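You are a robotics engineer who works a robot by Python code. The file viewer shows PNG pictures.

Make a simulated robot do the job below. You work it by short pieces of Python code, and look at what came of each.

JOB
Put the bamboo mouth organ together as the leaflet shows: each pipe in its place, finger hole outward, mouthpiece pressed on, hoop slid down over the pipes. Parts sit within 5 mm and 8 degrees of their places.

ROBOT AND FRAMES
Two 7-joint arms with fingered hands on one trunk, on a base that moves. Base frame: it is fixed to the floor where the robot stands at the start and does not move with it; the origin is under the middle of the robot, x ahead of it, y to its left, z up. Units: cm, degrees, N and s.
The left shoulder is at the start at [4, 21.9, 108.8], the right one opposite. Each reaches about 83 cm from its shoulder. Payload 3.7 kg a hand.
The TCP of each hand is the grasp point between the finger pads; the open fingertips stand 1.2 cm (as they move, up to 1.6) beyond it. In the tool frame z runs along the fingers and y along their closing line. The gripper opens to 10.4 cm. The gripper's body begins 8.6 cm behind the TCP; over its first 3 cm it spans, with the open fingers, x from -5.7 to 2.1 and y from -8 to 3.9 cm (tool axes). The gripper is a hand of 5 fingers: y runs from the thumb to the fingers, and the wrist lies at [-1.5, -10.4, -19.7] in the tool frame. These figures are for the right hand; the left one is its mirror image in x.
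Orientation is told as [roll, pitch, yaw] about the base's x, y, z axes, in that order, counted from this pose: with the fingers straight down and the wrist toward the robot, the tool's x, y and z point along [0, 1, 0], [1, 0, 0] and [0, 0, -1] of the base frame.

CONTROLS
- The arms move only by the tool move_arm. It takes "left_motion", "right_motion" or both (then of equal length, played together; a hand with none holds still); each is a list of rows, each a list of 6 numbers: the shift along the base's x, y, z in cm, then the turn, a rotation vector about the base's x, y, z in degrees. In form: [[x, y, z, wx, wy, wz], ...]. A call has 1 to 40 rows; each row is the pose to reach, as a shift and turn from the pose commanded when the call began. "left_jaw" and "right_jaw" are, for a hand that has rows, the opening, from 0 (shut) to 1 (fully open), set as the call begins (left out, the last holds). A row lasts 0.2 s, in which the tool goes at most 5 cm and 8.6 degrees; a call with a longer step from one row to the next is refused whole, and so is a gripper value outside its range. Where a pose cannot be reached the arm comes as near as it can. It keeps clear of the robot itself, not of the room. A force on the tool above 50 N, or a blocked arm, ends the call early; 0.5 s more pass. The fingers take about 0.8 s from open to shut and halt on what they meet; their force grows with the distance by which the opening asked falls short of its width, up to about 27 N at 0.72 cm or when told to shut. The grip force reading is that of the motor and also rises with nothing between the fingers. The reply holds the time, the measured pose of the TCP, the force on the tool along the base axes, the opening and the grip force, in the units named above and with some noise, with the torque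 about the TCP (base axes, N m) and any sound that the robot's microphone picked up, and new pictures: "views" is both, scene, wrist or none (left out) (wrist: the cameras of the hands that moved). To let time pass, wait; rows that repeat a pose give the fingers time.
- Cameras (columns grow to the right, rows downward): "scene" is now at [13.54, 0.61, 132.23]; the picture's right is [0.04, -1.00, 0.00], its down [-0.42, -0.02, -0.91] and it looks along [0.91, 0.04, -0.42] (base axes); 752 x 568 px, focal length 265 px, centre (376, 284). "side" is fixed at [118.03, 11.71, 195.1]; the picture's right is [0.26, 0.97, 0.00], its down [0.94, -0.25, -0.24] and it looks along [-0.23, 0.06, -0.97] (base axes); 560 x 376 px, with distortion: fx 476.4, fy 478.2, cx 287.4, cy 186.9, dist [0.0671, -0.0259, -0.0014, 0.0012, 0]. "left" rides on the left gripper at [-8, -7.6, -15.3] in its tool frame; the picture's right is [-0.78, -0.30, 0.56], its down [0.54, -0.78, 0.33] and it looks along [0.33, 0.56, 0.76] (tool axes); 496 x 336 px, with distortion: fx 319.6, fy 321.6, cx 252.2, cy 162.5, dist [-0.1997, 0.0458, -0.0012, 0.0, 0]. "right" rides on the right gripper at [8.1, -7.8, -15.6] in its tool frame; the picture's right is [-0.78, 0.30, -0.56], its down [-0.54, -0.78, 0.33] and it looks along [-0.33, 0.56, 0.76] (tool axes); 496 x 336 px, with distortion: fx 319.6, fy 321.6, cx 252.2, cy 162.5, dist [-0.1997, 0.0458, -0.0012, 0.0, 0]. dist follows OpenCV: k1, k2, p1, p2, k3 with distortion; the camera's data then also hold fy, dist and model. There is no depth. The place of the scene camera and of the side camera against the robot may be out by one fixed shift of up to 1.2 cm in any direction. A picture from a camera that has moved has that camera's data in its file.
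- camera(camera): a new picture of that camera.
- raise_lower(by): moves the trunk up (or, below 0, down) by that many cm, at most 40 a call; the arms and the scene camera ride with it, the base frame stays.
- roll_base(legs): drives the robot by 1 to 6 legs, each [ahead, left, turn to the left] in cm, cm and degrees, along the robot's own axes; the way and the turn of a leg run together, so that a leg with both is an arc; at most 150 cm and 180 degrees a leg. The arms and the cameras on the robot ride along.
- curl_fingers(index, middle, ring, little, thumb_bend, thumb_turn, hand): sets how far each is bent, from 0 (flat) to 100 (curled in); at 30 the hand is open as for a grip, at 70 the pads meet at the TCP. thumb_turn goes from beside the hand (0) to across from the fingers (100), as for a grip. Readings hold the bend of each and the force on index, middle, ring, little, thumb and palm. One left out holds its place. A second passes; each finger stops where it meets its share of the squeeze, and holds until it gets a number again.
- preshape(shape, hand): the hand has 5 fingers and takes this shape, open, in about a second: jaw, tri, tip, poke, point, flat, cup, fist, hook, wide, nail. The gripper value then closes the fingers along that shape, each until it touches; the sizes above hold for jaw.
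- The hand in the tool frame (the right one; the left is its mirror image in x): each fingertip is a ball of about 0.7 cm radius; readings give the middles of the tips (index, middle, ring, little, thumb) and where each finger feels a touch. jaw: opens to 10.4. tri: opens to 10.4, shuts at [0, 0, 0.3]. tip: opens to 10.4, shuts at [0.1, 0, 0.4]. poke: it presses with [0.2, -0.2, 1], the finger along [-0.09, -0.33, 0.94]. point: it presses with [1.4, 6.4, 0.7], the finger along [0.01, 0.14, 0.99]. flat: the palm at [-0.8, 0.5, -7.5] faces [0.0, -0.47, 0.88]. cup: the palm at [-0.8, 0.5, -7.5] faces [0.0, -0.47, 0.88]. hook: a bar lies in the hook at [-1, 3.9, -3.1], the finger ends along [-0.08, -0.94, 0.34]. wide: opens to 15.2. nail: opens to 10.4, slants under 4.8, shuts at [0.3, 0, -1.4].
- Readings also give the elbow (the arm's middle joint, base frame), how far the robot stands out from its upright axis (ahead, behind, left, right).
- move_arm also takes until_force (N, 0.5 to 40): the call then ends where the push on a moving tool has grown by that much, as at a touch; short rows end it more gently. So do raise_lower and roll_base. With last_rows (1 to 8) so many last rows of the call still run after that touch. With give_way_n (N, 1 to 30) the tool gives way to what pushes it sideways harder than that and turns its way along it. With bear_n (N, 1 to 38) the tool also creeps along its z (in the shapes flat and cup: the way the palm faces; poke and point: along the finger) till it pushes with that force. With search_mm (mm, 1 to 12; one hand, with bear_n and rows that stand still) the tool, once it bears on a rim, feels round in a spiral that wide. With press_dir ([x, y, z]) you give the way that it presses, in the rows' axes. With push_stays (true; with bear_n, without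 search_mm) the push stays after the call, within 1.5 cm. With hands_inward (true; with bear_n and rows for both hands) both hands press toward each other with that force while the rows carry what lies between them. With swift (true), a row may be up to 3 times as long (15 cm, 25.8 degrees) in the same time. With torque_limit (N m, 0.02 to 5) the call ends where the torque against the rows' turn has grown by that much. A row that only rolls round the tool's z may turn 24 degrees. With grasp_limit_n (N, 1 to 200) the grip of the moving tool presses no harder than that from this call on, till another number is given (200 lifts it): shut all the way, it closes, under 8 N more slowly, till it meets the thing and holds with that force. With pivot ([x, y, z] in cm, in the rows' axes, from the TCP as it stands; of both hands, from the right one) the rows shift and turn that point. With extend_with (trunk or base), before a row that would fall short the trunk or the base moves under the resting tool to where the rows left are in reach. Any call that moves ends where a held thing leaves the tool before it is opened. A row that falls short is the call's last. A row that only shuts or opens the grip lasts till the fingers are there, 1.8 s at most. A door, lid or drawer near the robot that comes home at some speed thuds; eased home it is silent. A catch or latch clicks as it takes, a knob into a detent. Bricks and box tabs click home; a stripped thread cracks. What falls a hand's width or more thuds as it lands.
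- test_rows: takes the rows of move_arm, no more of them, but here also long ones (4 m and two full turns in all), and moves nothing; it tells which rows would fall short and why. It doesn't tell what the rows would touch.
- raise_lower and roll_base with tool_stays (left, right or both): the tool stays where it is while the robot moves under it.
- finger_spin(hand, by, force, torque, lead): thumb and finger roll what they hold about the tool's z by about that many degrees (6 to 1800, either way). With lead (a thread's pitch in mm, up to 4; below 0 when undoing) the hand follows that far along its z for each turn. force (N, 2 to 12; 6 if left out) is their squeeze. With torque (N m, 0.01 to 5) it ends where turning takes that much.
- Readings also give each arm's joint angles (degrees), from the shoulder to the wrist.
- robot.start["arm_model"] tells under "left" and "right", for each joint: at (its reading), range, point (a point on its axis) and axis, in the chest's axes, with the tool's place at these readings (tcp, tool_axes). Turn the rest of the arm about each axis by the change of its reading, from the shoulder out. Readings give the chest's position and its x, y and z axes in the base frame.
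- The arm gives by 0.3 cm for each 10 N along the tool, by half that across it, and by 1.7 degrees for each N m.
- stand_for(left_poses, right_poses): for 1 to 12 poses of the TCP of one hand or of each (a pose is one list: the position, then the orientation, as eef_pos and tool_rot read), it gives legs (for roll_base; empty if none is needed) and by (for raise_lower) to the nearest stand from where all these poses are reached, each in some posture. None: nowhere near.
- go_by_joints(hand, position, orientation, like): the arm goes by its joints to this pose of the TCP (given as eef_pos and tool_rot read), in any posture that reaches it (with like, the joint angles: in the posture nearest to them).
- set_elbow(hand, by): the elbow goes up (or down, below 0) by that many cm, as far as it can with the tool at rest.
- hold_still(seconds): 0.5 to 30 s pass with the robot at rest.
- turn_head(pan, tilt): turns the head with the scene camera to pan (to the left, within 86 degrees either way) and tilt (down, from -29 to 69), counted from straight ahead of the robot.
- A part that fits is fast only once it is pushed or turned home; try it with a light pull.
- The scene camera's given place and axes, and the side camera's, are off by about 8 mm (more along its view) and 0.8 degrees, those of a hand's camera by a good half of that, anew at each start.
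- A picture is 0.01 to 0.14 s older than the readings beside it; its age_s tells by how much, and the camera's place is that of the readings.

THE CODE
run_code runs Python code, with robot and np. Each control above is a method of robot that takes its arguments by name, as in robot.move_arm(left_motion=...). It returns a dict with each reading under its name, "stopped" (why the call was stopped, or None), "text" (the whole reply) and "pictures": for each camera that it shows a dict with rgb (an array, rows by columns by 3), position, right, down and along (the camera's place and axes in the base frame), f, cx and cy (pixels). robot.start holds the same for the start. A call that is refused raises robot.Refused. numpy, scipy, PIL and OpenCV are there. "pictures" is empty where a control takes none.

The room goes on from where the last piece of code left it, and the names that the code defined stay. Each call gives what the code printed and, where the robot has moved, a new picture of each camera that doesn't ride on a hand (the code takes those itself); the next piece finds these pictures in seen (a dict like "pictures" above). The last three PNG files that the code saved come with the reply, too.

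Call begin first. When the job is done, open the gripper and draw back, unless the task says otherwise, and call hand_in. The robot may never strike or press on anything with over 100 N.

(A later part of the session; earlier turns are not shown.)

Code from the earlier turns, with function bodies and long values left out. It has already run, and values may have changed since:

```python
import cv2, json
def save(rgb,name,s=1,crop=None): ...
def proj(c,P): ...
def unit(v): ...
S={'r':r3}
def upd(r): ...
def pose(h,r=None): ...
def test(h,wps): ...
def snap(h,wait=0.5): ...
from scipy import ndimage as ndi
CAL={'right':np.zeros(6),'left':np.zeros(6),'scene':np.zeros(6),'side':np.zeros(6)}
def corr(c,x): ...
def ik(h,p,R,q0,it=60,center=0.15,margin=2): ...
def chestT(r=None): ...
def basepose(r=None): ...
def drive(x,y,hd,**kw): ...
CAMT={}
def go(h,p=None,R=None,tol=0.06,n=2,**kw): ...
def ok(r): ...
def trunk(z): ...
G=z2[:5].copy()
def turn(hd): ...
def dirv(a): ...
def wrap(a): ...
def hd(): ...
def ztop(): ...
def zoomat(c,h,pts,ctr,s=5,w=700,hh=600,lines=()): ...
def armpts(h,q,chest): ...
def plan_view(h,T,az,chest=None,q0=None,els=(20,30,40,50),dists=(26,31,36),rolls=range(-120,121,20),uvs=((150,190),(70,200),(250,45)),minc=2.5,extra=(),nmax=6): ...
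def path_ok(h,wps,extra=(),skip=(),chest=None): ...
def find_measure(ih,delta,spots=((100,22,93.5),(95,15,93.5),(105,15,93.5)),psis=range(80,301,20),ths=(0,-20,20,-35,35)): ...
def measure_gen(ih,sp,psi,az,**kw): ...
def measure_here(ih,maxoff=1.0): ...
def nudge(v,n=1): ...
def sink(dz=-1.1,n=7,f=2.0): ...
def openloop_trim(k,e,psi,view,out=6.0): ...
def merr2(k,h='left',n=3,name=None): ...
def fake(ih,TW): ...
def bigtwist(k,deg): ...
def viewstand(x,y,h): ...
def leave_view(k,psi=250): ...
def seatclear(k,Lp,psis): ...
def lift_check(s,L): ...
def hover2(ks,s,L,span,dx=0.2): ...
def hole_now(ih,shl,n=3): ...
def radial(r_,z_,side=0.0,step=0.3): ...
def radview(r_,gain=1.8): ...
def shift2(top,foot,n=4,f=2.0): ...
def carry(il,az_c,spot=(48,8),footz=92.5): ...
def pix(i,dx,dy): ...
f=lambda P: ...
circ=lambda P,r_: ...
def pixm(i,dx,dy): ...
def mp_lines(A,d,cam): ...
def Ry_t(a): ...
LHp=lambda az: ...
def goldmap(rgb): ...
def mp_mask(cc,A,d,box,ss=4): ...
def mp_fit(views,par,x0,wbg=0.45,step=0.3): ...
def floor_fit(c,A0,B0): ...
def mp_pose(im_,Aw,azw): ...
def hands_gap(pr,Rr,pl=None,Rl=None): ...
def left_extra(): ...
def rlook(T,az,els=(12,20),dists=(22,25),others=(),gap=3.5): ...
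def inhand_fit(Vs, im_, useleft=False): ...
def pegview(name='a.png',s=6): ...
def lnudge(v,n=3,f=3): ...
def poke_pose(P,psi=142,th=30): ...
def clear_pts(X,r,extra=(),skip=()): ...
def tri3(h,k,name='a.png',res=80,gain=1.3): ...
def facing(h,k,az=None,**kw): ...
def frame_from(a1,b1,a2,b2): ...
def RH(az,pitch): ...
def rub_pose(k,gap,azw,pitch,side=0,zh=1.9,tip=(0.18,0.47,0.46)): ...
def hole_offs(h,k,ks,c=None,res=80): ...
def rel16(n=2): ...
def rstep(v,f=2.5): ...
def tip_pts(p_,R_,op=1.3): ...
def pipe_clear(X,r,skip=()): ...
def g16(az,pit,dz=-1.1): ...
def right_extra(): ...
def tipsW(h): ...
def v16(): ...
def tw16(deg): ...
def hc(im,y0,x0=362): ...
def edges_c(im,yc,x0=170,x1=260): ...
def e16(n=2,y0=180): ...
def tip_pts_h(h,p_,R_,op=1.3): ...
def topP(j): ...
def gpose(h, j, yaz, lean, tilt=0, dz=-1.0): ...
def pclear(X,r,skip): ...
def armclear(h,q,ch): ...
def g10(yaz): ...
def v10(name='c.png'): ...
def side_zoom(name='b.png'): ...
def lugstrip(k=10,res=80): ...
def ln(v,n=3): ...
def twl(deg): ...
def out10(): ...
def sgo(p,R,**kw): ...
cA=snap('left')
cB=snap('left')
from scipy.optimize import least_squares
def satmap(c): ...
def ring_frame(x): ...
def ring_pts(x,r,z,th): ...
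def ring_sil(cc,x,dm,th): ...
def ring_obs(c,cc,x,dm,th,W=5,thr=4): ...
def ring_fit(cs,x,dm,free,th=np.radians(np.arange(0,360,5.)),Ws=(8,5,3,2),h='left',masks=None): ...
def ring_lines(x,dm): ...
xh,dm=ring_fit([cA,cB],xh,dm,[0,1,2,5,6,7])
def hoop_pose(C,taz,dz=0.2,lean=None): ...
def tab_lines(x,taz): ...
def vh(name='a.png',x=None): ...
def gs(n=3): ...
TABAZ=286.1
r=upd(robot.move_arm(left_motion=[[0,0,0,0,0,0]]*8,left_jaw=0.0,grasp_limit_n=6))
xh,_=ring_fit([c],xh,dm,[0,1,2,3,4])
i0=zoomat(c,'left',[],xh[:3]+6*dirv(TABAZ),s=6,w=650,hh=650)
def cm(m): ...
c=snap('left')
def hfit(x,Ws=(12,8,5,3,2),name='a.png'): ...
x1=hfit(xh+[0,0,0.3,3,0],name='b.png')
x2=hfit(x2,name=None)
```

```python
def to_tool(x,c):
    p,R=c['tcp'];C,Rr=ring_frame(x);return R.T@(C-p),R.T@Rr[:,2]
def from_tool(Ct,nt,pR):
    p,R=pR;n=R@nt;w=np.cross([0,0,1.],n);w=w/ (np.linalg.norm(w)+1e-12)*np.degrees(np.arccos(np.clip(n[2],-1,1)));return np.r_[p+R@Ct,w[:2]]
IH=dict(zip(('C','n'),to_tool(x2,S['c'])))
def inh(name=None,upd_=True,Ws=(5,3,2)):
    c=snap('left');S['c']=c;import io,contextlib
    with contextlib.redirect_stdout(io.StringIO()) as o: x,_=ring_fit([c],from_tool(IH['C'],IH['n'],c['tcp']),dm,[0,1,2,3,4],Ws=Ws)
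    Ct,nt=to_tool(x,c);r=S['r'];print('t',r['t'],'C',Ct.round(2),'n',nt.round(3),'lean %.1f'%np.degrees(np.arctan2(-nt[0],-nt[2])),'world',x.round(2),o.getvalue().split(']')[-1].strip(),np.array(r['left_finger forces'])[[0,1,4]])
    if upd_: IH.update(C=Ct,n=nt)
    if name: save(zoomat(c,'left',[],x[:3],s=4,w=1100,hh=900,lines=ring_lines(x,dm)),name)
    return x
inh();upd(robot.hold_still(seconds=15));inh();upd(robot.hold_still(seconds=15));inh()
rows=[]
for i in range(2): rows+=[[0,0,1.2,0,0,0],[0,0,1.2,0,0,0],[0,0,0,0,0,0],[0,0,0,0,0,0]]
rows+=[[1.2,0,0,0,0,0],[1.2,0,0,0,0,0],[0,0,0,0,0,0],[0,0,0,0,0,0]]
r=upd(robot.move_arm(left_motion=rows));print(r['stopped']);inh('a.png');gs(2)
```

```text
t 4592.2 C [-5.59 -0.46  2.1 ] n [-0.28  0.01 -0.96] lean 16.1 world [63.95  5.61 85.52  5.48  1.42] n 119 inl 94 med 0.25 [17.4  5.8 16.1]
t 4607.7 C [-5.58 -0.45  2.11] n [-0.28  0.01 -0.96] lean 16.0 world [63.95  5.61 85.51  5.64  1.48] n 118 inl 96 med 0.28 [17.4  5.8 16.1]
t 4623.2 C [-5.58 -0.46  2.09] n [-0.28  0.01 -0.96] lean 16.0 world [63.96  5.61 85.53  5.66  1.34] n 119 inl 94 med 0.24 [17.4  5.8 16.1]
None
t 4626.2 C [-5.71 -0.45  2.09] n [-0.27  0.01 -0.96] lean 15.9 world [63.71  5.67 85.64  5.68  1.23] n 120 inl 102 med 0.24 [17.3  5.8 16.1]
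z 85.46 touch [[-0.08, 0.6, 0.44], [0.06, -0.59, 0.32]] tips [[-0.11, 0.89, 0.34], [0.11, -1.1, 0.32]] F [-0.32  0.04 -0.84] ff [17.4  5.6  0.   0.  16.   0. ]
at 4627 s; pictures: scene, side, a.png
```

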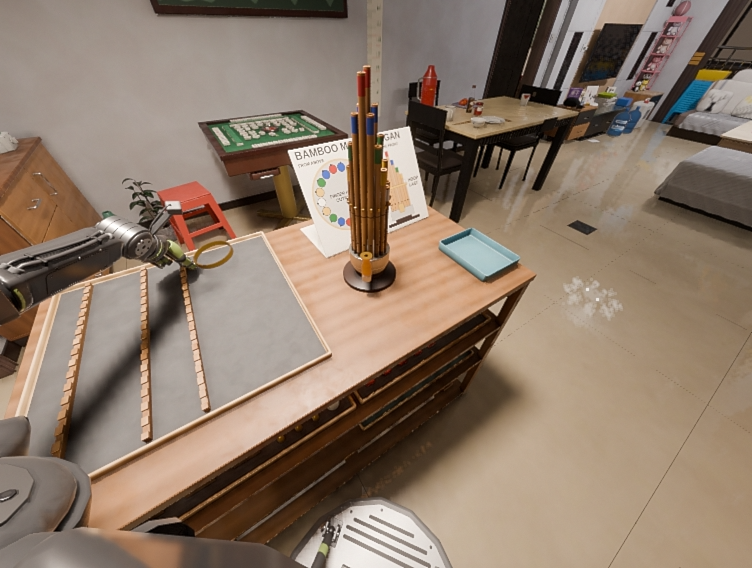

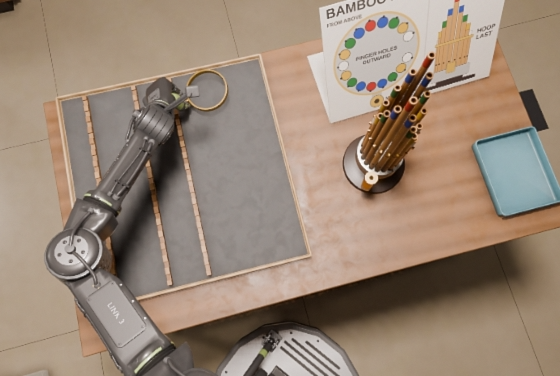

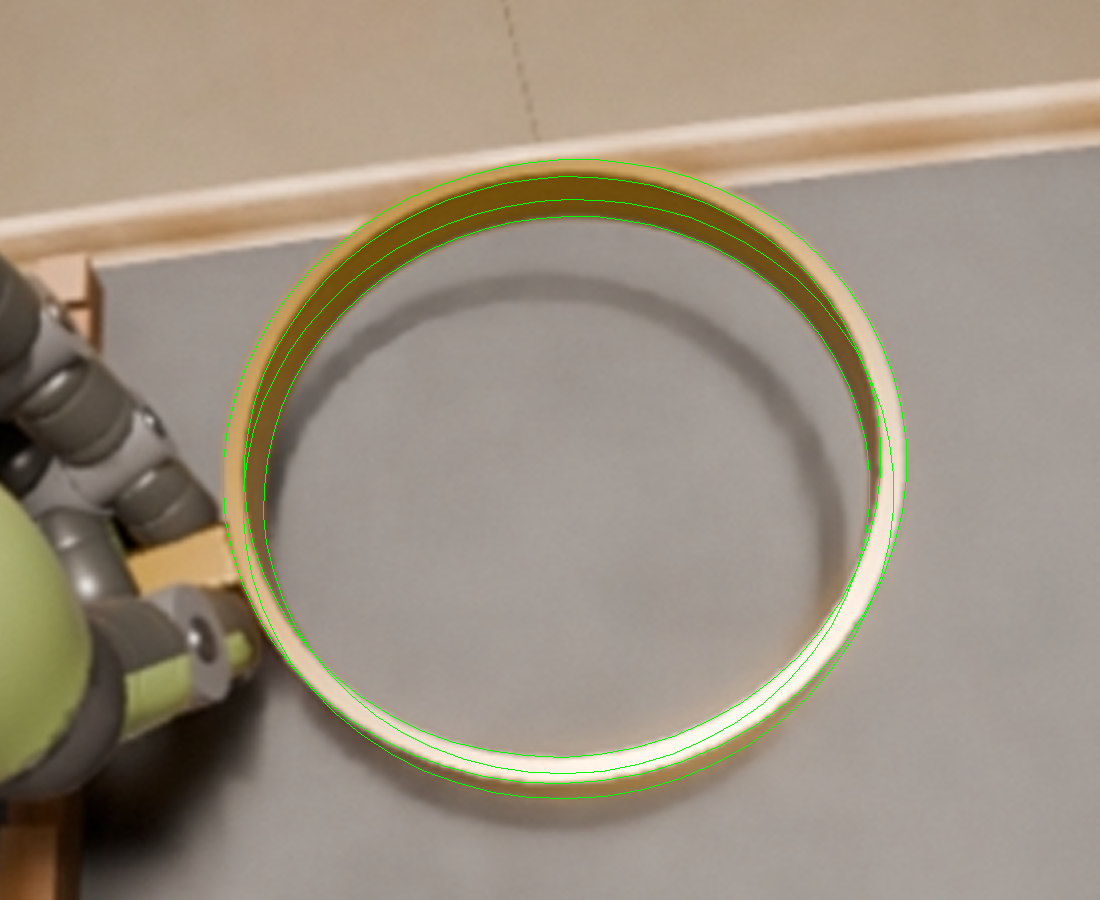

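```python
def hoop_T(C,taz):
    # hand pose that holds the hoop level with its centre at C and the tab toward taz
    n=unit(IH['n']);u=-IH['C']+np.array([0,0,0.35]);u=unit(u-(u@n)*n)
    R_=np.stack([dirv(taz),dirv(taz+90),[0,0,1.]],1)@np.stack([u,np.cross(n,u),n],1).T
    return np.array(C,float)-R_@IH['C'],R_
p,R=pose('left');ln([0,0,3],6)
p_,R_=hoop_T([82,6,89.5],270)
t=test('left',[(p_,R_)])['text'];assert t.startswith('every'),t
ok(go('left',p_,R_,step=1.2,astep=3,tol=1));inh();print(S['r']['left_elbow'])
trunk(121.3);turn(146);inh()
drive(148.7,33,146);inh();turn(168);inh('a.png');print(basepose(),pose('left')[0],pose('right')[0],S['r']['left_joint angles'])
```

```text
t 4634.4 C [-5.5  -0.35  1.92] n [-0.27  0.01 -0.96] lean 15.5 world [81.96  5.67 89.59  0.26  0.32] n 105 inl 85 med 0.28 [17.5  5.5 15.9]
[108.06, -29.26, 119.09]
t 4637.8 C [-5.51 -0.46  2.05] n [-0.26  0.01 -0.96] lean 15.2 world [ 84.7  -15.18  96.81   0.46   0.43] n 111 inl 93 med 0.31 [17.2  5.3 15.8]
t 4640.9 C [-5.26 -0.57  2.06] n [-0.11 -0.02 -0.99] lean 6.5 world [84.16 14.34 96.67  7.8   5.46] n 112 inl 58 med 0.59 [17.2  5.3 15.8]
t 4642.9 C [-5.31 -0.27  2.6 ] n [-0.19 -0.03 -0.98] lean 11.0 world [96.12 -9.05 96.14  1.62  5.28] n 119 inl 55 med 0.73 [16.9  5.2 15.6]
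[149.05  33.61 168.3 ] [100.04 -13.36  97.19] [127.25  78.97 120.41] [49.7, 105.8, -69.6, 113.8, 50.9, -46.3, 94.6]
at 4643 s; pictures: scene, side, a.png
```

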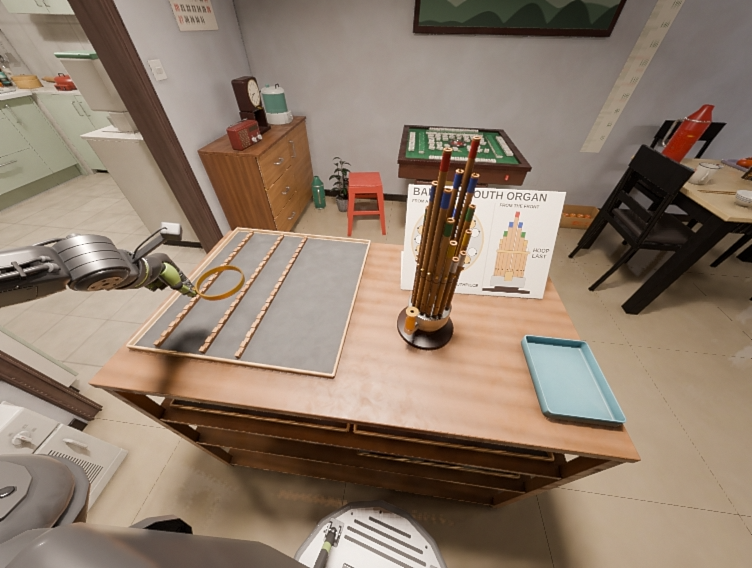

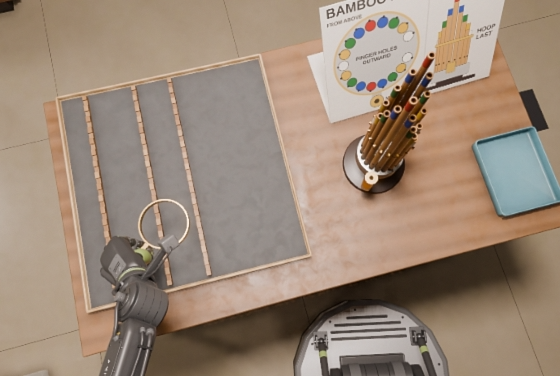

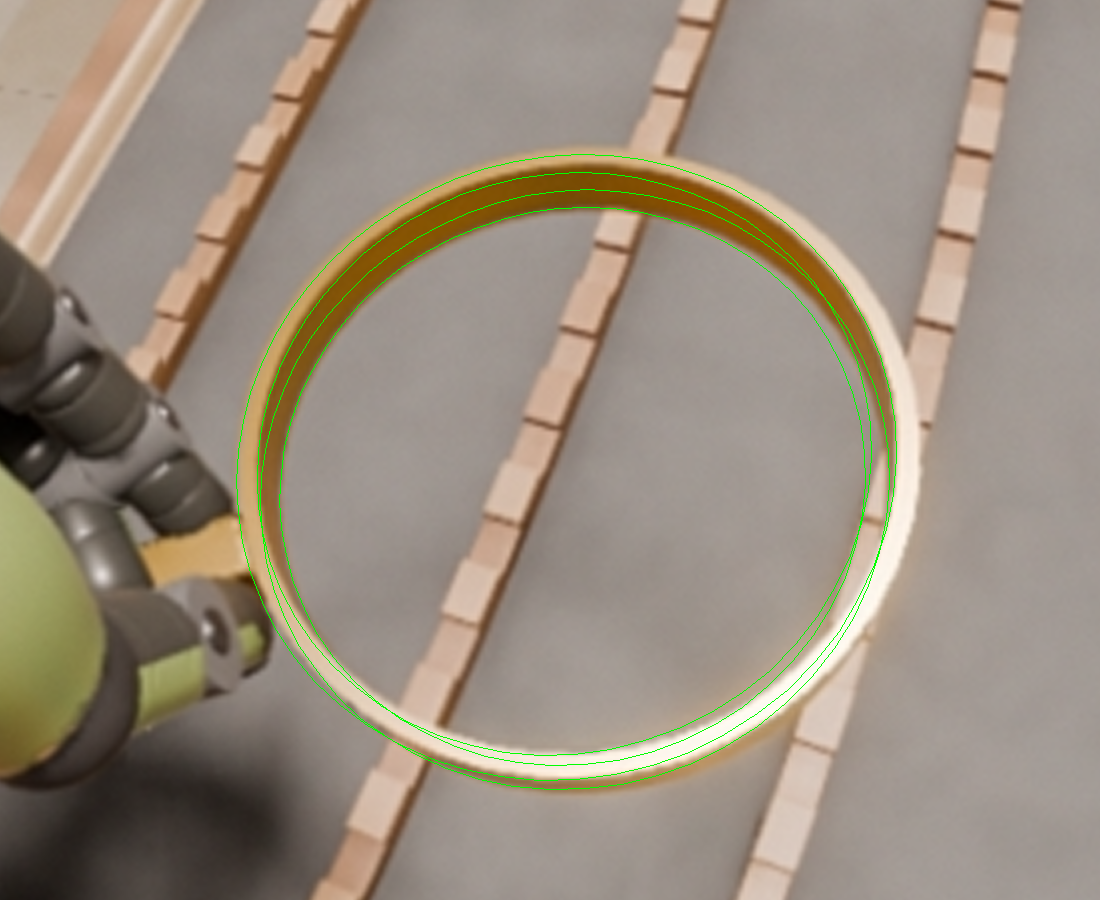

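```python
IH.update(C=np.array([-5.58,-0.46,2.1]),n=unit([-0.272,0.01,-0.96]))
pN,RN=hoop_T([0,0,0],290)
def cfix(c,pR=None):
    p,R=(pN,RN) if pR is None else pR;pc,Rc=CAMT['left'];d=dict(c);d['position']=p+R@pc;d['right'],d['down'],d['along']=(R@Rc).T;return corr(d,CAL['left'])
def ring_edges(cc,x,dm,th):
    Ro,Ri,H=dm;C,Rr=ring_frame(x);rad=np.stack([np.cos(th),np.sin(th),0*th],1)@Rr.T;v=cc['position']-C;U=[];N=[];V=[]
    for r,z,sg in ((Ro,H/2,0),(Ri,H/2,0),(Ro,-H/2,1),(Ri,-H/2,-1)):
        P=C+rad*r+z*Rr[:,2];uv=proj(cc,P);t=proj(cc,P+0.05*np.cross(Rr[:,2],rad))-uv;t/=np.linalg.norm(t,axis=1)[:,None]
        U.append(uv);N.append(np.stack([t[:,1],-t[:,0]],1));V.append(np.ones(len(th),bool) if sg==0 else (sg*(rad@v-r)>2.5))
    return np.vstack(U),np.vstack(N),np.concatenate(V)
def ring_fit2(c,cc,x,dm,free=(0,1,2,3,4),Ws=(2.5,2,1.5),skip=lambda th:np.abs(wrap(np.degrees(th)-290))<14,thr=7):
    th=np.radians(np.arange(0,360,3.));th=th[~skip(th)];z=np.r_[x,dm].astype(float);free=list(free);f_=ndi.gaussian_filter(c['rgb'].astype(float),(0.5,0.5,0))
    for W in Ws:
        uv,n,vis=ring_edges(cc,z[:5],z[5:],th);s_=np.arange(-W-1,W+1.01,0.25);P=uv[:,None]+s_[None,:,None]*n[:,None]
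        g=np.sqrt(sum(np.gradient(ndi.map_coordinates(f_[...,k],[P[...,1],P[...,0]],order=3,mode='nearest'),0.25,axis=1)**2 for k in range(3)))
        gi=g[:,4:-4];i=gi.argmax(1);good=vis&(i>0)&(i<gi.shape[1]-1)&(gi.max(1)>thr);i+=4;ar=np.arange(len(i))
        a,b,d=g[ar,i-1],g[ar,i],g[ar,i+1];off=s_[i]+0.25*np.clip(0.5*(a-d)/(a-2*b+d-1e-9),-1,1);ob=uv+off[:,None]*n
        def f(v):
            y=z.copy();y[free]=v;u,nn,_=ring_edges(cc,y[:5],y[5:],th);return ((ob-u)*nn).sum(1)[good]
        so=least_squares(f,z[free],loss='cauchy',f_scale=0.4);z[free]=so.x
    e=f(so.x);return z[:5],z[5:],(len(e),int((abs(e)<0.6).sum()),round(float(np.median(abs(e))),2))
def overlay(c,cc,lines=(),pts=(),ctr=None,s=4,w=1100,hh=900,gain=1.0):
    im=cv2.resize(np.clip(c['rgb']*gain,0,255).astype(np.uint8),None,fx=s,fy=s,interpolation=cv2.INTER_CUBIC);f=lambda P:(proj(cc,P)+0.5)*s-0.5
    for L in lines: cv2.polylines(im,[np.round(f(L)*8).astype(np.int32)],False,(0,255,0),1,cv2.LINE_AA,3)
    if len(pts):
        for u,v in f(pts): cv2.circle(im,(int(round(u)),int(round(v))),2,(0,255,255),-1)
    u,v=f(ctr)[0];u0=int(np.clip(u-w/2,0,im.shape[1]-w));v0=int(np.clip(v-hh/2,0,im.shape[0]-hh));return im[v0:v0+hh,u0:u0+w]
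c=snap('left');cc=cfix(c);XN=np.zeros(5)
XN,_,st=ring_fit2(c,cc,XN,dm,Ws=(4,3,2,1.5));print(XN.round(2),st)
x_,dm_,st=ring_fit2(c,cc,XN,dm,free=(0,1,2,3,4,6,7));print(x_.round(2),dm_.round(2),st)
for c_,x_0 in ((cA,None),(cB,None)):
    x_,dm_,st=ring_fit2(c_,corr(c_,CAL['left']),np.array([63.46,5.6,83.28,0,0]),dm,free=(0,1,5,6,7));print(x_.round(2),dm_.round(2),st)
save(overlay(c,cc,ring_lines(XN,dm),ctr=XN[:3]),'a.png')
```

```text
[0.07 0.04 0.01 0.61 1.11] (303, 251, 0.3)
[ 0.04  0.04 -0.12  0.61  1.23] [5.17 4.84 1.34] (302, 302, 0.09)
[63.52  5.56 83.28  0.    0.  ] [5.14 4.81 1.29] (288, 286, 0.08)
[63.51  5.64 83.28  0.    0.  ] [5.13 4.81 1.32] (303, 299, 0.09)
at 4643 s; pictures: scene, side, a.png
```

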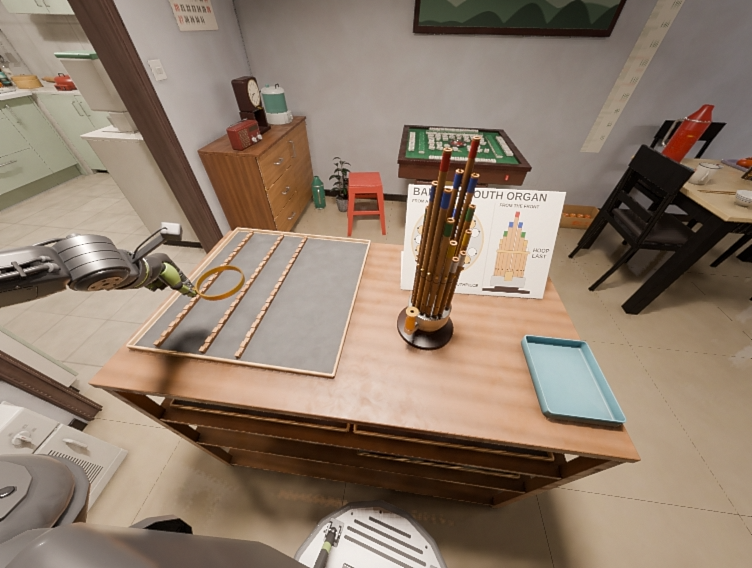

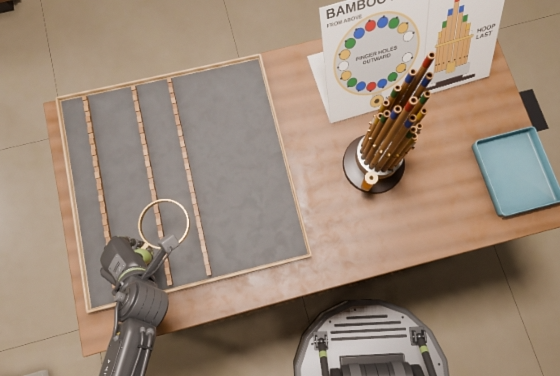

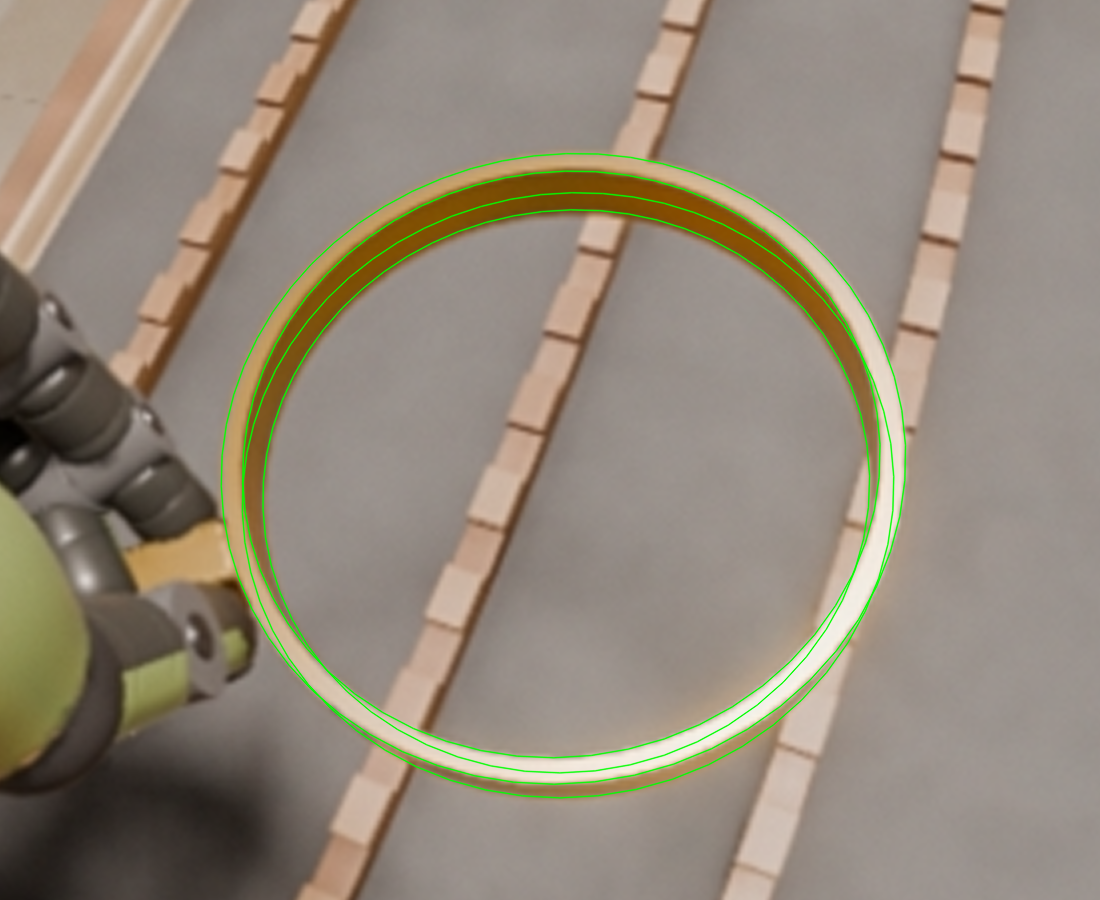

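```python
dm=np.array([5.13,4.81,1.31])
XN,_,st=ring_fit2(c,cc,XN,dm);print(XN.round(2),st)
def setIH(x):
    C,Rr=ring_frame(x);IH.update(C=RN.T@(C-pN),n=RN.T@Rr[:,2])
setIH(XN);print(IH)
trunk(123.2);ch=chestT();print(ch[0],S['r']['trunk travel left (down, up)'])
ZH=G[2]+13.35+0.65;print(ZH,ztop())
q0=np.array(S['r']['left_joint angles'],float)
for taz in (280,290,297,305):
    p_,R_=hoop_T([G[0],G[1],129.3],taz);q,e,mg=ik('left',ch[1].T@(p_-ch[0]),ch[1].T@R_,[87,62,-79,113,58,-85,60],it=60)
    cl=[]
    for dz in (0,8,14,18,21,129.3-ZH):
        X,r=tip_pts_h('left',p_-[0,0,dz],R_,0.45);X=np.vstack([X,p_-[0,0,dz]+np.array([[-4,-9,-17],[-0.4,0,-8.6],[-0.4,2,-6.5]])@R_.T]);r=np.r_[r,2,2,2];cl.append(pclear(X,r,1))
    X,r,_,_=armpts('left',q,(ch[0]-[0,0,129.3-ZH],ch[1]))
    print(taz,round(e,2),round(mg),q.round(),cl,min(clear_pts(X,r).values()).round(1),X[2].round())
chl=(ch[0]-[0,0,129.3-ZH],ch[1])
for az in (40,60,75,90,100):
    xs=plan_view('right',np.array([G[0],G[1],ZH]),az,chest=chl,q0=[57,16,-22,105,40,-90,60],els=(0,8),dists=(27,31),uvs=((250,45),(150,190),(70,200),(380,60)),nmax=3,minc=4)
    print(az,[(x['el'],x['dist'],x['roll'],x['uv'],round(x['mg']),round(x['c'],1),x['q'].round().tolist()) for x in xs])
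```

```text
[0.11 0.05 0.02 0.62 1.11] (302, 301, 0.11)
{'C': array([-5.59, -0.58,  2.08]), 'n': array([-0.26, -0.  , -0.97])}
[148.66  33.39 123.05] [-46.9, 0.2]
105.66682888271608 127.21682888271607
280 0.0 24 [124.  27. -91.  84.  83. -91.  88.] [(2.27, 13, 1), (0.39, 12, 1), (0.39, 12, 1), (0.39, 12, 1), (0.39, 12, 1), (0.39, 12, 1)] 2.8 [114.   5. 116.]
290 0.0 21 [128.  24. -96.  84.  85. -94.  99.] [(1.97, 13, 1), (0.53, 12, 1), (0.52, 11, 0), (0.52, 11, 0), (0.52, 11, 0), (0.52, 11, 0)] 2.9 [115.   7. 118.]
297 0.0 19 [ 130.   21. -100.   83.   87.  -96.  106.] [(1.87, 13, 1), (0.42, 13, 1), (0.42, 13, 1), (0.42, 13, 1), (0.42, 13, 1), (0.42, 13, 1)] 2.8 [116.   8. 119.]
305 0.0 16 [ 133.   17. -104.   81.   91.  -99.  114.] [(1.87, 13, 1), (0.41, 13, 1), (0.41, 13, 1), (0.41, 13, 1), (0.41, 13, 1), (0.41, 13, 1)] 2.9 [117.  10. 120.]
40 [(8, 27, 0, (250, 45), 42, np.float64(4.4), [67.0, 30.0, -29.0, 94.0, 82.0, -73.0, -11.0]), (8, 27, -20, (250, 45), 43, np.float64(5.8), [74.0, 31.0, -34.0, 93.0, 78.0, -72.0, -25.0]), (0, 27, -20, (250, 45), 47, np.float64(4.9), [66.0, 32.0, -30.0, 97.0, 77.0, -64.0, -27.0])]
60 [(8, 27, 0, (250, 45), 30, np.float64(4.8), [78.0, 20.0, -30.0, 58.0, 98.0, -85.0, -45.0]), (8, 27, -20, (250, 45), 33, np.float64(5.8), [82.0, 20.0, -32.0, 59.0, 94.0, -82.0, -60.0]), (8, 27, -40, (250, 45), 37, np.float64(5.8), [84.0, 22.0, -34.0, 63.0, 92.0, -78.0, -73.0])]
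75 [(0, 27, -60, (250, 45), 36, np.float64(5.7), [86.0, 15.0, -28.0, 45.0, 101.0, -79.0, -112.0]), (0, 27, -60, (380, 60), 32, np.float64(5.6), [89.0, 15.0, -41.0, 47.0, 92.0, -83.0, -112.0]), (0, 27, -80, (380, 60), 44, np.float64(5.6), [86.0, 21.0, -43.0, 63.0, 89.0, -70.0, -118.0])]
90 [(8, 27, 80, (70, 200), 20, np.float64(4.6), [81.0, 7.0, -9.0, 22.0, 92.0, -84.0, -0.0]), (0, 27, -100, (380, 60), 19, np.float64(4.8), [88.0, 15.0, -38.0, 48.0, 99.0, -68.0, -153.0]), (0, 27, -80, (380, 60), 17, np.float64(5.6), [99.0, 5.0, -36.0, 19.0, 95.0, -83.0, -152.0])]
100 [(8, 31, -120, (380, 60), 6, np.float64(6.9), [98.0, -0.0, 20.0, 21.0, 54.0, -88.0, 166.0])]
at 4644 s; pictures: scene, side
```

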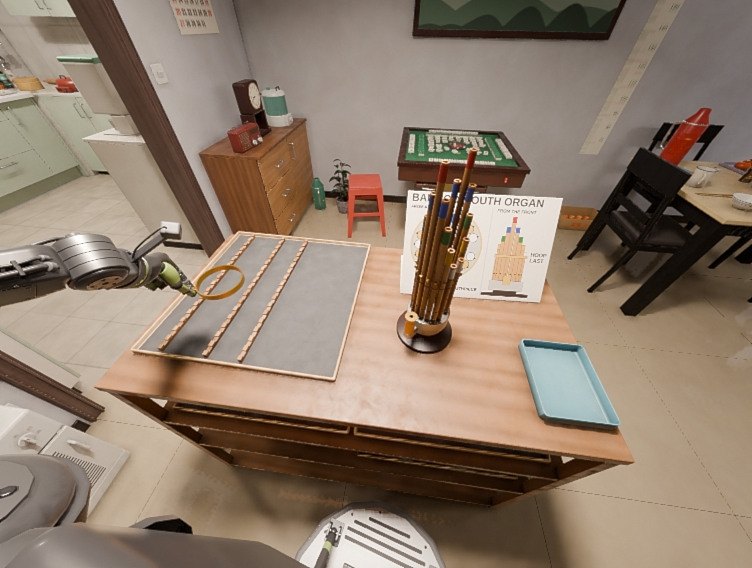

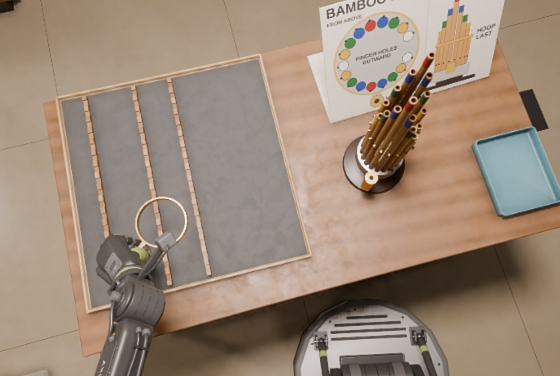

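```python
TZ=292
for dz in (14,18,21,23.6):
    p_,R_=hoop_T([G[0],G[1],129.3-dz],TZ);X,r=tip_pts_h('left',p_,R_,0.45);X=np.vstack([X[:2],X[2:]]);r=r.copy();r[:2]=-5;print(dz,pclear(X,r,1),end=' ')
wps=[hoop_T([96,6,112],TZ),hoop_T([93,20,130.2],TZ),hoop_T([G[0],G[1],130.2],TZ)]
print(path_ok('left',wps[:2]));t=test('left',wps)['text'];assert t.startswith('every'),t
ok(go('left',*wps[1],via=wps[:1],step=1.6,astep=3,tol=0.8))
def inh2(name=None):
    c=snap('left');S['c']=c;cc=cfix(c);x,_,st=ring_fit2(c,cc,XN,dm);print('in hand',x.round(2),st,np.array(S['r']['left_finger forces'])[[0,1,4]],S['r']['left_mean force'])
    if name: save(overlay(c,cc,ring_lines(x,dm),ctr=x[:3]),name)
    return x
inh2();print(pose('left')[0],S['r']['left_joint angles'],S['r']['chest position'])
assert pose('left')[0][2]>129.8
ok(go('left',*wps[2],step=1.2,astep=3,tol=0.15));inh2('a.png');print(S['r']['left_joint angles'],S['r']['chest position'])
```

```text
14 (0.81, 11, 2) 18 (0.74, 12, 10) 21 (0.74, 12, 10) 23.6 (0.74, 12, 10) (np.float64(11.541207101110038), np.float64(2.0), np.float64(4.236265401703348e-06), array([ 109.15,   52.87,  -62.97,  100.02,   71.1 , -112.5 ,   80.39]))
in hand [-0.02  0.03 -0.09 -0.94  3.13] (116, 74, 0.4) [17.4  5.9 17.4] [-0.24, -0.06, -0.79]
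[ 95.19  14.64 130.83] [117.8, 54.9, -74.5, 100.2, 76.7, -107.4, 82.4] [148.61, 33.58, 123.07]
STOPPED stopped in row 7 (left hand): the held thing left the tool; the commanded pose is now the measured one
Traceback (most recent call last):
  File "code513", line 13, in <module>
    ok(go('left',*wps[2],step=1.2,astep=3,tol=0.15));inh2('a.png');print(S['r']['left_joint angles'],S['r']['chest position'])
    ~~^^^^^^^^^^^^^^^^^^^^^^^^^^^^^^^^^^^^^^^^^^^^^^
  File "code30", line 14, in ok
    if r['stopped'] or r.get('short'): raise RuntimeError('move failed: %s'%r['stopped'])
                                       ^^^^^^^^^^^^^^^^^^^^^^^^^^^^^^^^^^^^^^^^^^^^^^^^^^
RuntimeError: move failed: stopped in row 7 (left hand): the held thing left the tool; the commanded pose is now the measured one
at 4655 s; pictures: scene, side
```

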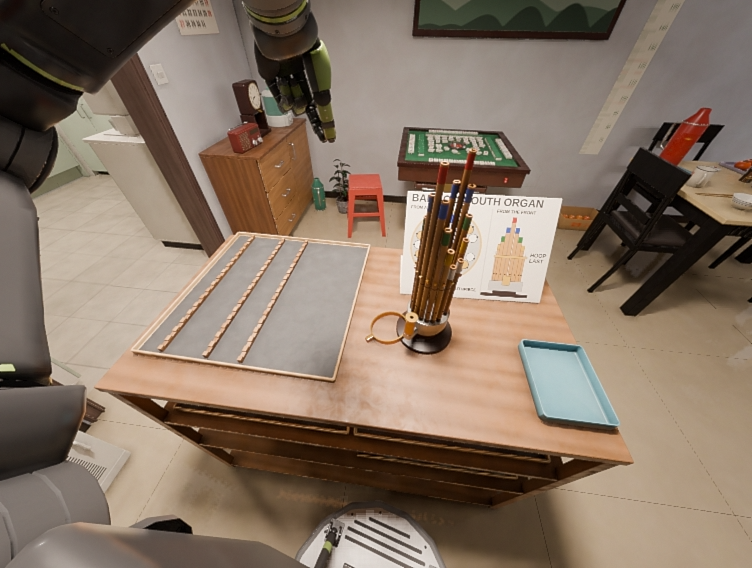

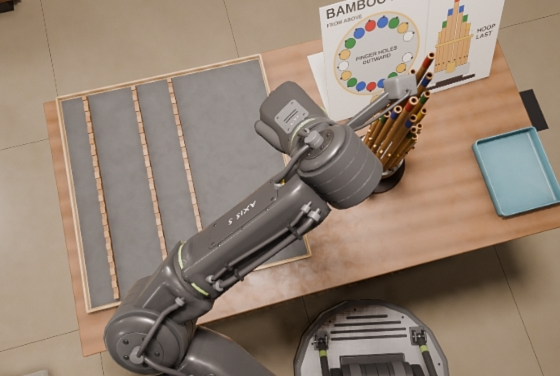

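```python
print(S['r']['text'][:1500])
cprev=S['c'];save(overlay(cprev,cfix(cprev),ring_lines(XN,dm),ctr=XN[:3]),'a.png')
c=robot.camera(camera='scene')['pictures']['scene'];save(c['rgb'],'b.png',6,crop=(340,260,500,380))
c=robot.camera(camera='left')['pictures']['left'];save(c['rgb'],'c.png',2)
```

```text
t: 4654.7
left_eef_pos: [94.7, 20.84, 130.82]
left_tool_rot: [-14.8, 0.3, -152.4]
left_contact_force: [-0.2, 0.0, 0.3]
left_torque: [-0.05, -0.01, 0.0]
left_opening: 0.0
left_grasp_force: 0.1
left_shape: fingers
left_bend: [72.0, 71.0, 100.0, 100.0, 69.0, 100.0]
left_finger forces: [0.0, 0.0, 0.0, 0.0, 0.0, 0.1]
left_fingertips: [[-0.15, 0.23, 0.06], [1.09, 0.5, 0.24], [2.57, -0.28, -6.44], [3.69, -0.53, -6.97], [0.1, -0.62, 0.09]]
left_joint angles: [120.8, 45.9, -80.1, 97.9, 77.9, -105.7, 89.9]
left_elbow: [116.54, -4.22, 135.6]
right_eef_pos: [127.17, 79.08, 122.15]
right_tool_rot: [0.0, 0.3, 178.2]
right_contact_force: [0.0, 0.0, 0.0]
right_torque: [0.02, 0.01, -0.02]
right_opening: 0.79
right_grasp_force: 0.1
right_shape: fingers
right_bend: [66.0, 67.0, 95.0, 96.0, 66.0, 100.0]
right_finger forces: [0.0, 0.0, 0.0, 0.0, 0.0, 0.0]
right_fingertips: [[0.06, 1.06, 0.39], [-1.08, 1.0, 0.44], [-2.51, -0.7, -5.44], [-3.55, -0.84, -6.2], [-0.02, -1.19, 0.35]]
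right_joint angles: [17.1, 75.9, 40.6, 122.4, 95.1, -111.9, 19.3]
right_elbow: [152.45, 86.67, 117.56]
left joints allow a turn about the tool's z of: [160.0, -80.0]
trunk travel left (down, up): [-46.9, 0.2]
robot x, y, heading: [149.05, 33.61, 168.3]
stands out: [53.3, 29.0, 50.4, 59.9]
chest position: [148.54, 33.57, 123.21]
chest axes: [[-0.9789, 0.2044, -0.0013], [-0.2044, -0.9789, 0.0003], [-0.0012, 0.0006, 1.0]]
head pan, tilt: [20.0, 44.9]
heard: thud
stops so far: 1
stopped in row 7 (left hand): the held thing lef
at 4655 s; pictures: a.png, b.png, c.png
```

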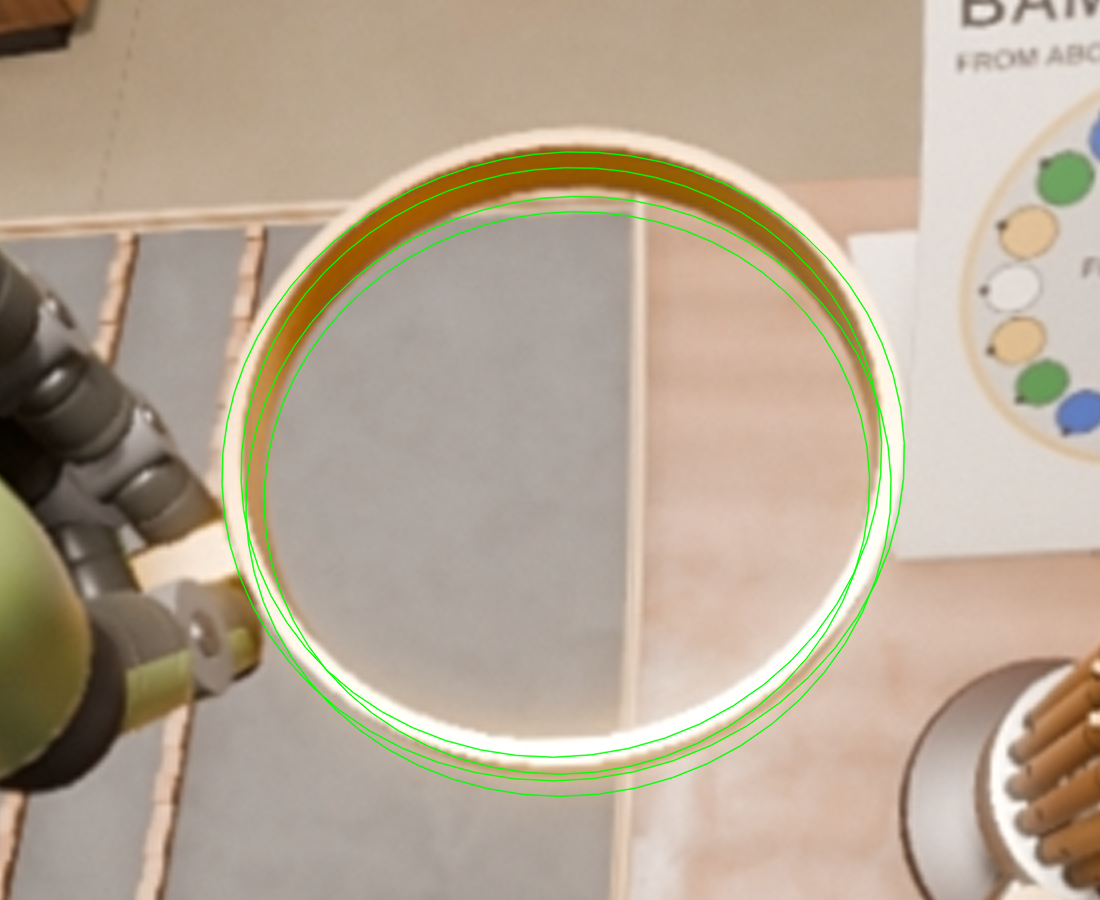

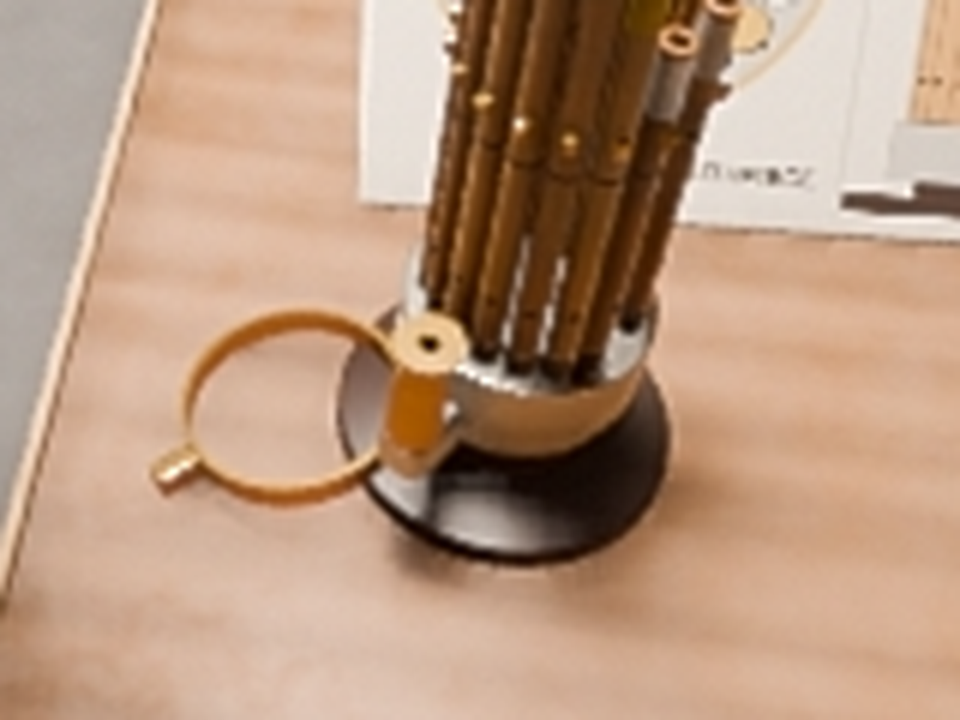

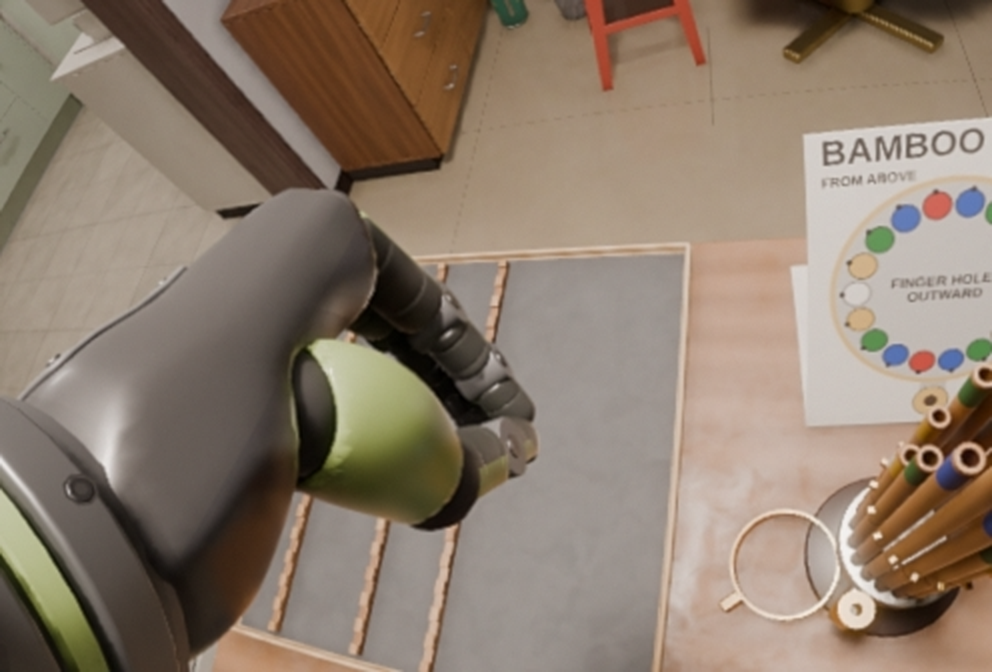

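```python
def cmh(h,**k):
    r=upd(robot.curl_fingers(hand=h,**k));T=[r[h+'_fingertips']]
    r=upd(robot.hold_still(seconds=0.5));T.append(r[h+'_fingertips']);T=np.mean(T,0)
    print(k,r[h+'_bend'],T[[0,1,4]].round(2).tolist(),r[h+'_finger forces']);return T
ok(go('left',pose('left')[0]+[0,-10,-8],pose('left')[1],tol=2))
upd(robot.preshape(shape='tip',hand='left'))
r=upd(robot.move_arm(left_motion=[[0,0,0,0,0,0]]*6,left_jaw=0.07));print(r['left_bend'],r['left_fingertips'])
for m in (60,70,73,75,77,79,81): cmh('left',middle=m)
def jig(h='left',a=2.0):
    rows=[]
    for v in ([0,0,a],[a,0,0],[0,-a,0]): rows+=[v+[0,0,0]]*2+[[0]*6]*2
    r=upd(robot.move_arm(**{h+'_motion':rows}));print('jig',r[h+'_bend'],np.array(r[h+'_fingertips'])[[0,1,4]].tolist())
jig()
for m in (79,77,75): cmh('left',middle=m)
jig();jig()
```

```text
[66.0, 93.0, 95.0, 96.0, 68.0, 100.0] [[-0.08, 0.98, 0.47], [0.92, -0.42, -4.68], [2.52, -0.73, -5.57], [3.61, -0.92, -6.2], [0.02, -1.19, 0.27]]
{'middle': 60} [66.0, 79.0, 95.0, 96.0, 68.0, 100.0] [[-0.08, 0.98, 0.47], [0.98, 0.44, -2.56], [0.02, -1.19, 0.27]] [0.0, 0.0, 0.0, 0.0, 0.0, 0.0]
{'middle': 70} [66.0, 77.0, 95.0, 96.0, 68.0, 100.0] [[-0.1, 1.02, 0.43], [1.04, -0.34, -1.36], [0.02, -1.14, 0.29]] [0.0, 0.1, 0.1, 0.1, 0.0, 0.0]
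{'middle': 73} [66.0, 73.0, 95.0, 96.0, 68.0, 100.0] [[-0.08, 1.05, 0.46], [1.02, -0.02, -0.19], [0.01, -1.24, 0.24]] [0.1, 0.0, 0.0, 0.0, 0.0, 0.0]
{'middle': 75} [66.0, 75.0, 95.0, 96.0, 68.0, 100.0] [[-0.06, 1.04, 0.4], [1.0, -0.24, -0.5], [-0.06, -1.07, 0.28]] [0.0, 0.0, 0.0, 0.0, 0.1, 0.0]
{'middle': 77} [67.0, 77.0, 95.0, 96.0, 68.0, 100.0] [[-0.12, 0.85, 0.38], [0.97, -0.56, -0.91], [-0.01, -1.24, 0.32]] [0.0, 0.0, 0.0, 0.0, 0.0, 0.1]
{'middle': 79} [67.0, 78.0, 95.0, 96.0, 68.0, 100.0] [[-0.12, 0.85, 0.38], [1.03, -0.7, -1.3], [-0.15, -1.24, 0.26]] [0.0, 0.0, 0.0, 0.0, 0.1, 0.1]
{'middle': 81} [67.0, 80.0, 95.0, 96.0, 68.0, 100.0] [[-0.12, 0.85, 0.38], [1.05, -0.87, -1.68], [-0.15, -1.24, 0.26]] [0.0, 0.0, 0.0, 0.0, 0.0, 0.0]
jig [67.0, 80.0, 95.0, 96.0, 68.0, 100.0] [[-0.12, 0.85, 0.38], [1.05, -0.87, -1.68], [-0.15, -1.24, 0.26]]
{'middle': 79} [67.0, 79.0, 95.0, 96.0, 68.0, 100.0] [[-0.12, 0.95, 0.38], [1.01, -0.95, -1.46], [-0.15, -1.24, 0.26]] [0.1, 0.1, 0.1, 0.0, 0.0, 0.0]
{'middle': 77} [66.0, 77.0, 95.0, 96.0, 68.0, 100.0] [[-0.13, 0.97, 0.44], [0.97, -0.63, -1.02], [-0.15, -1.24, 0.26]] [0.1, 0.0, 0.0, 0.0, 0.0, 0.0]
{'middle': 75} [66.0, 75.0, 95.0, 96.0, 68.0, 100.0] [[-0.13, 0.97, 0.44], [1.1, -0.32, -0.58], [-0.1, -1.14, 0.36]] [0.1, 0.1, 0.0, 0.0, 0.0, 0.0]
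jig [66.0, 75.0, 95.0, 96.0, 68.0, 100.0] [[-0.13, 0.97, 0.44], [1.1, -0.32, -0.58], [-0.1, -1.14, 0.36]]
jig [66.0, 75.0, 95.0, 96.0, 68.0, 100.0] [[-0.13, 0.97, 0.44], [1.1, -0.32, -0.58], [-0.1, -1.14, 0.36]]
at 4685 s; pictures: scene, side
```

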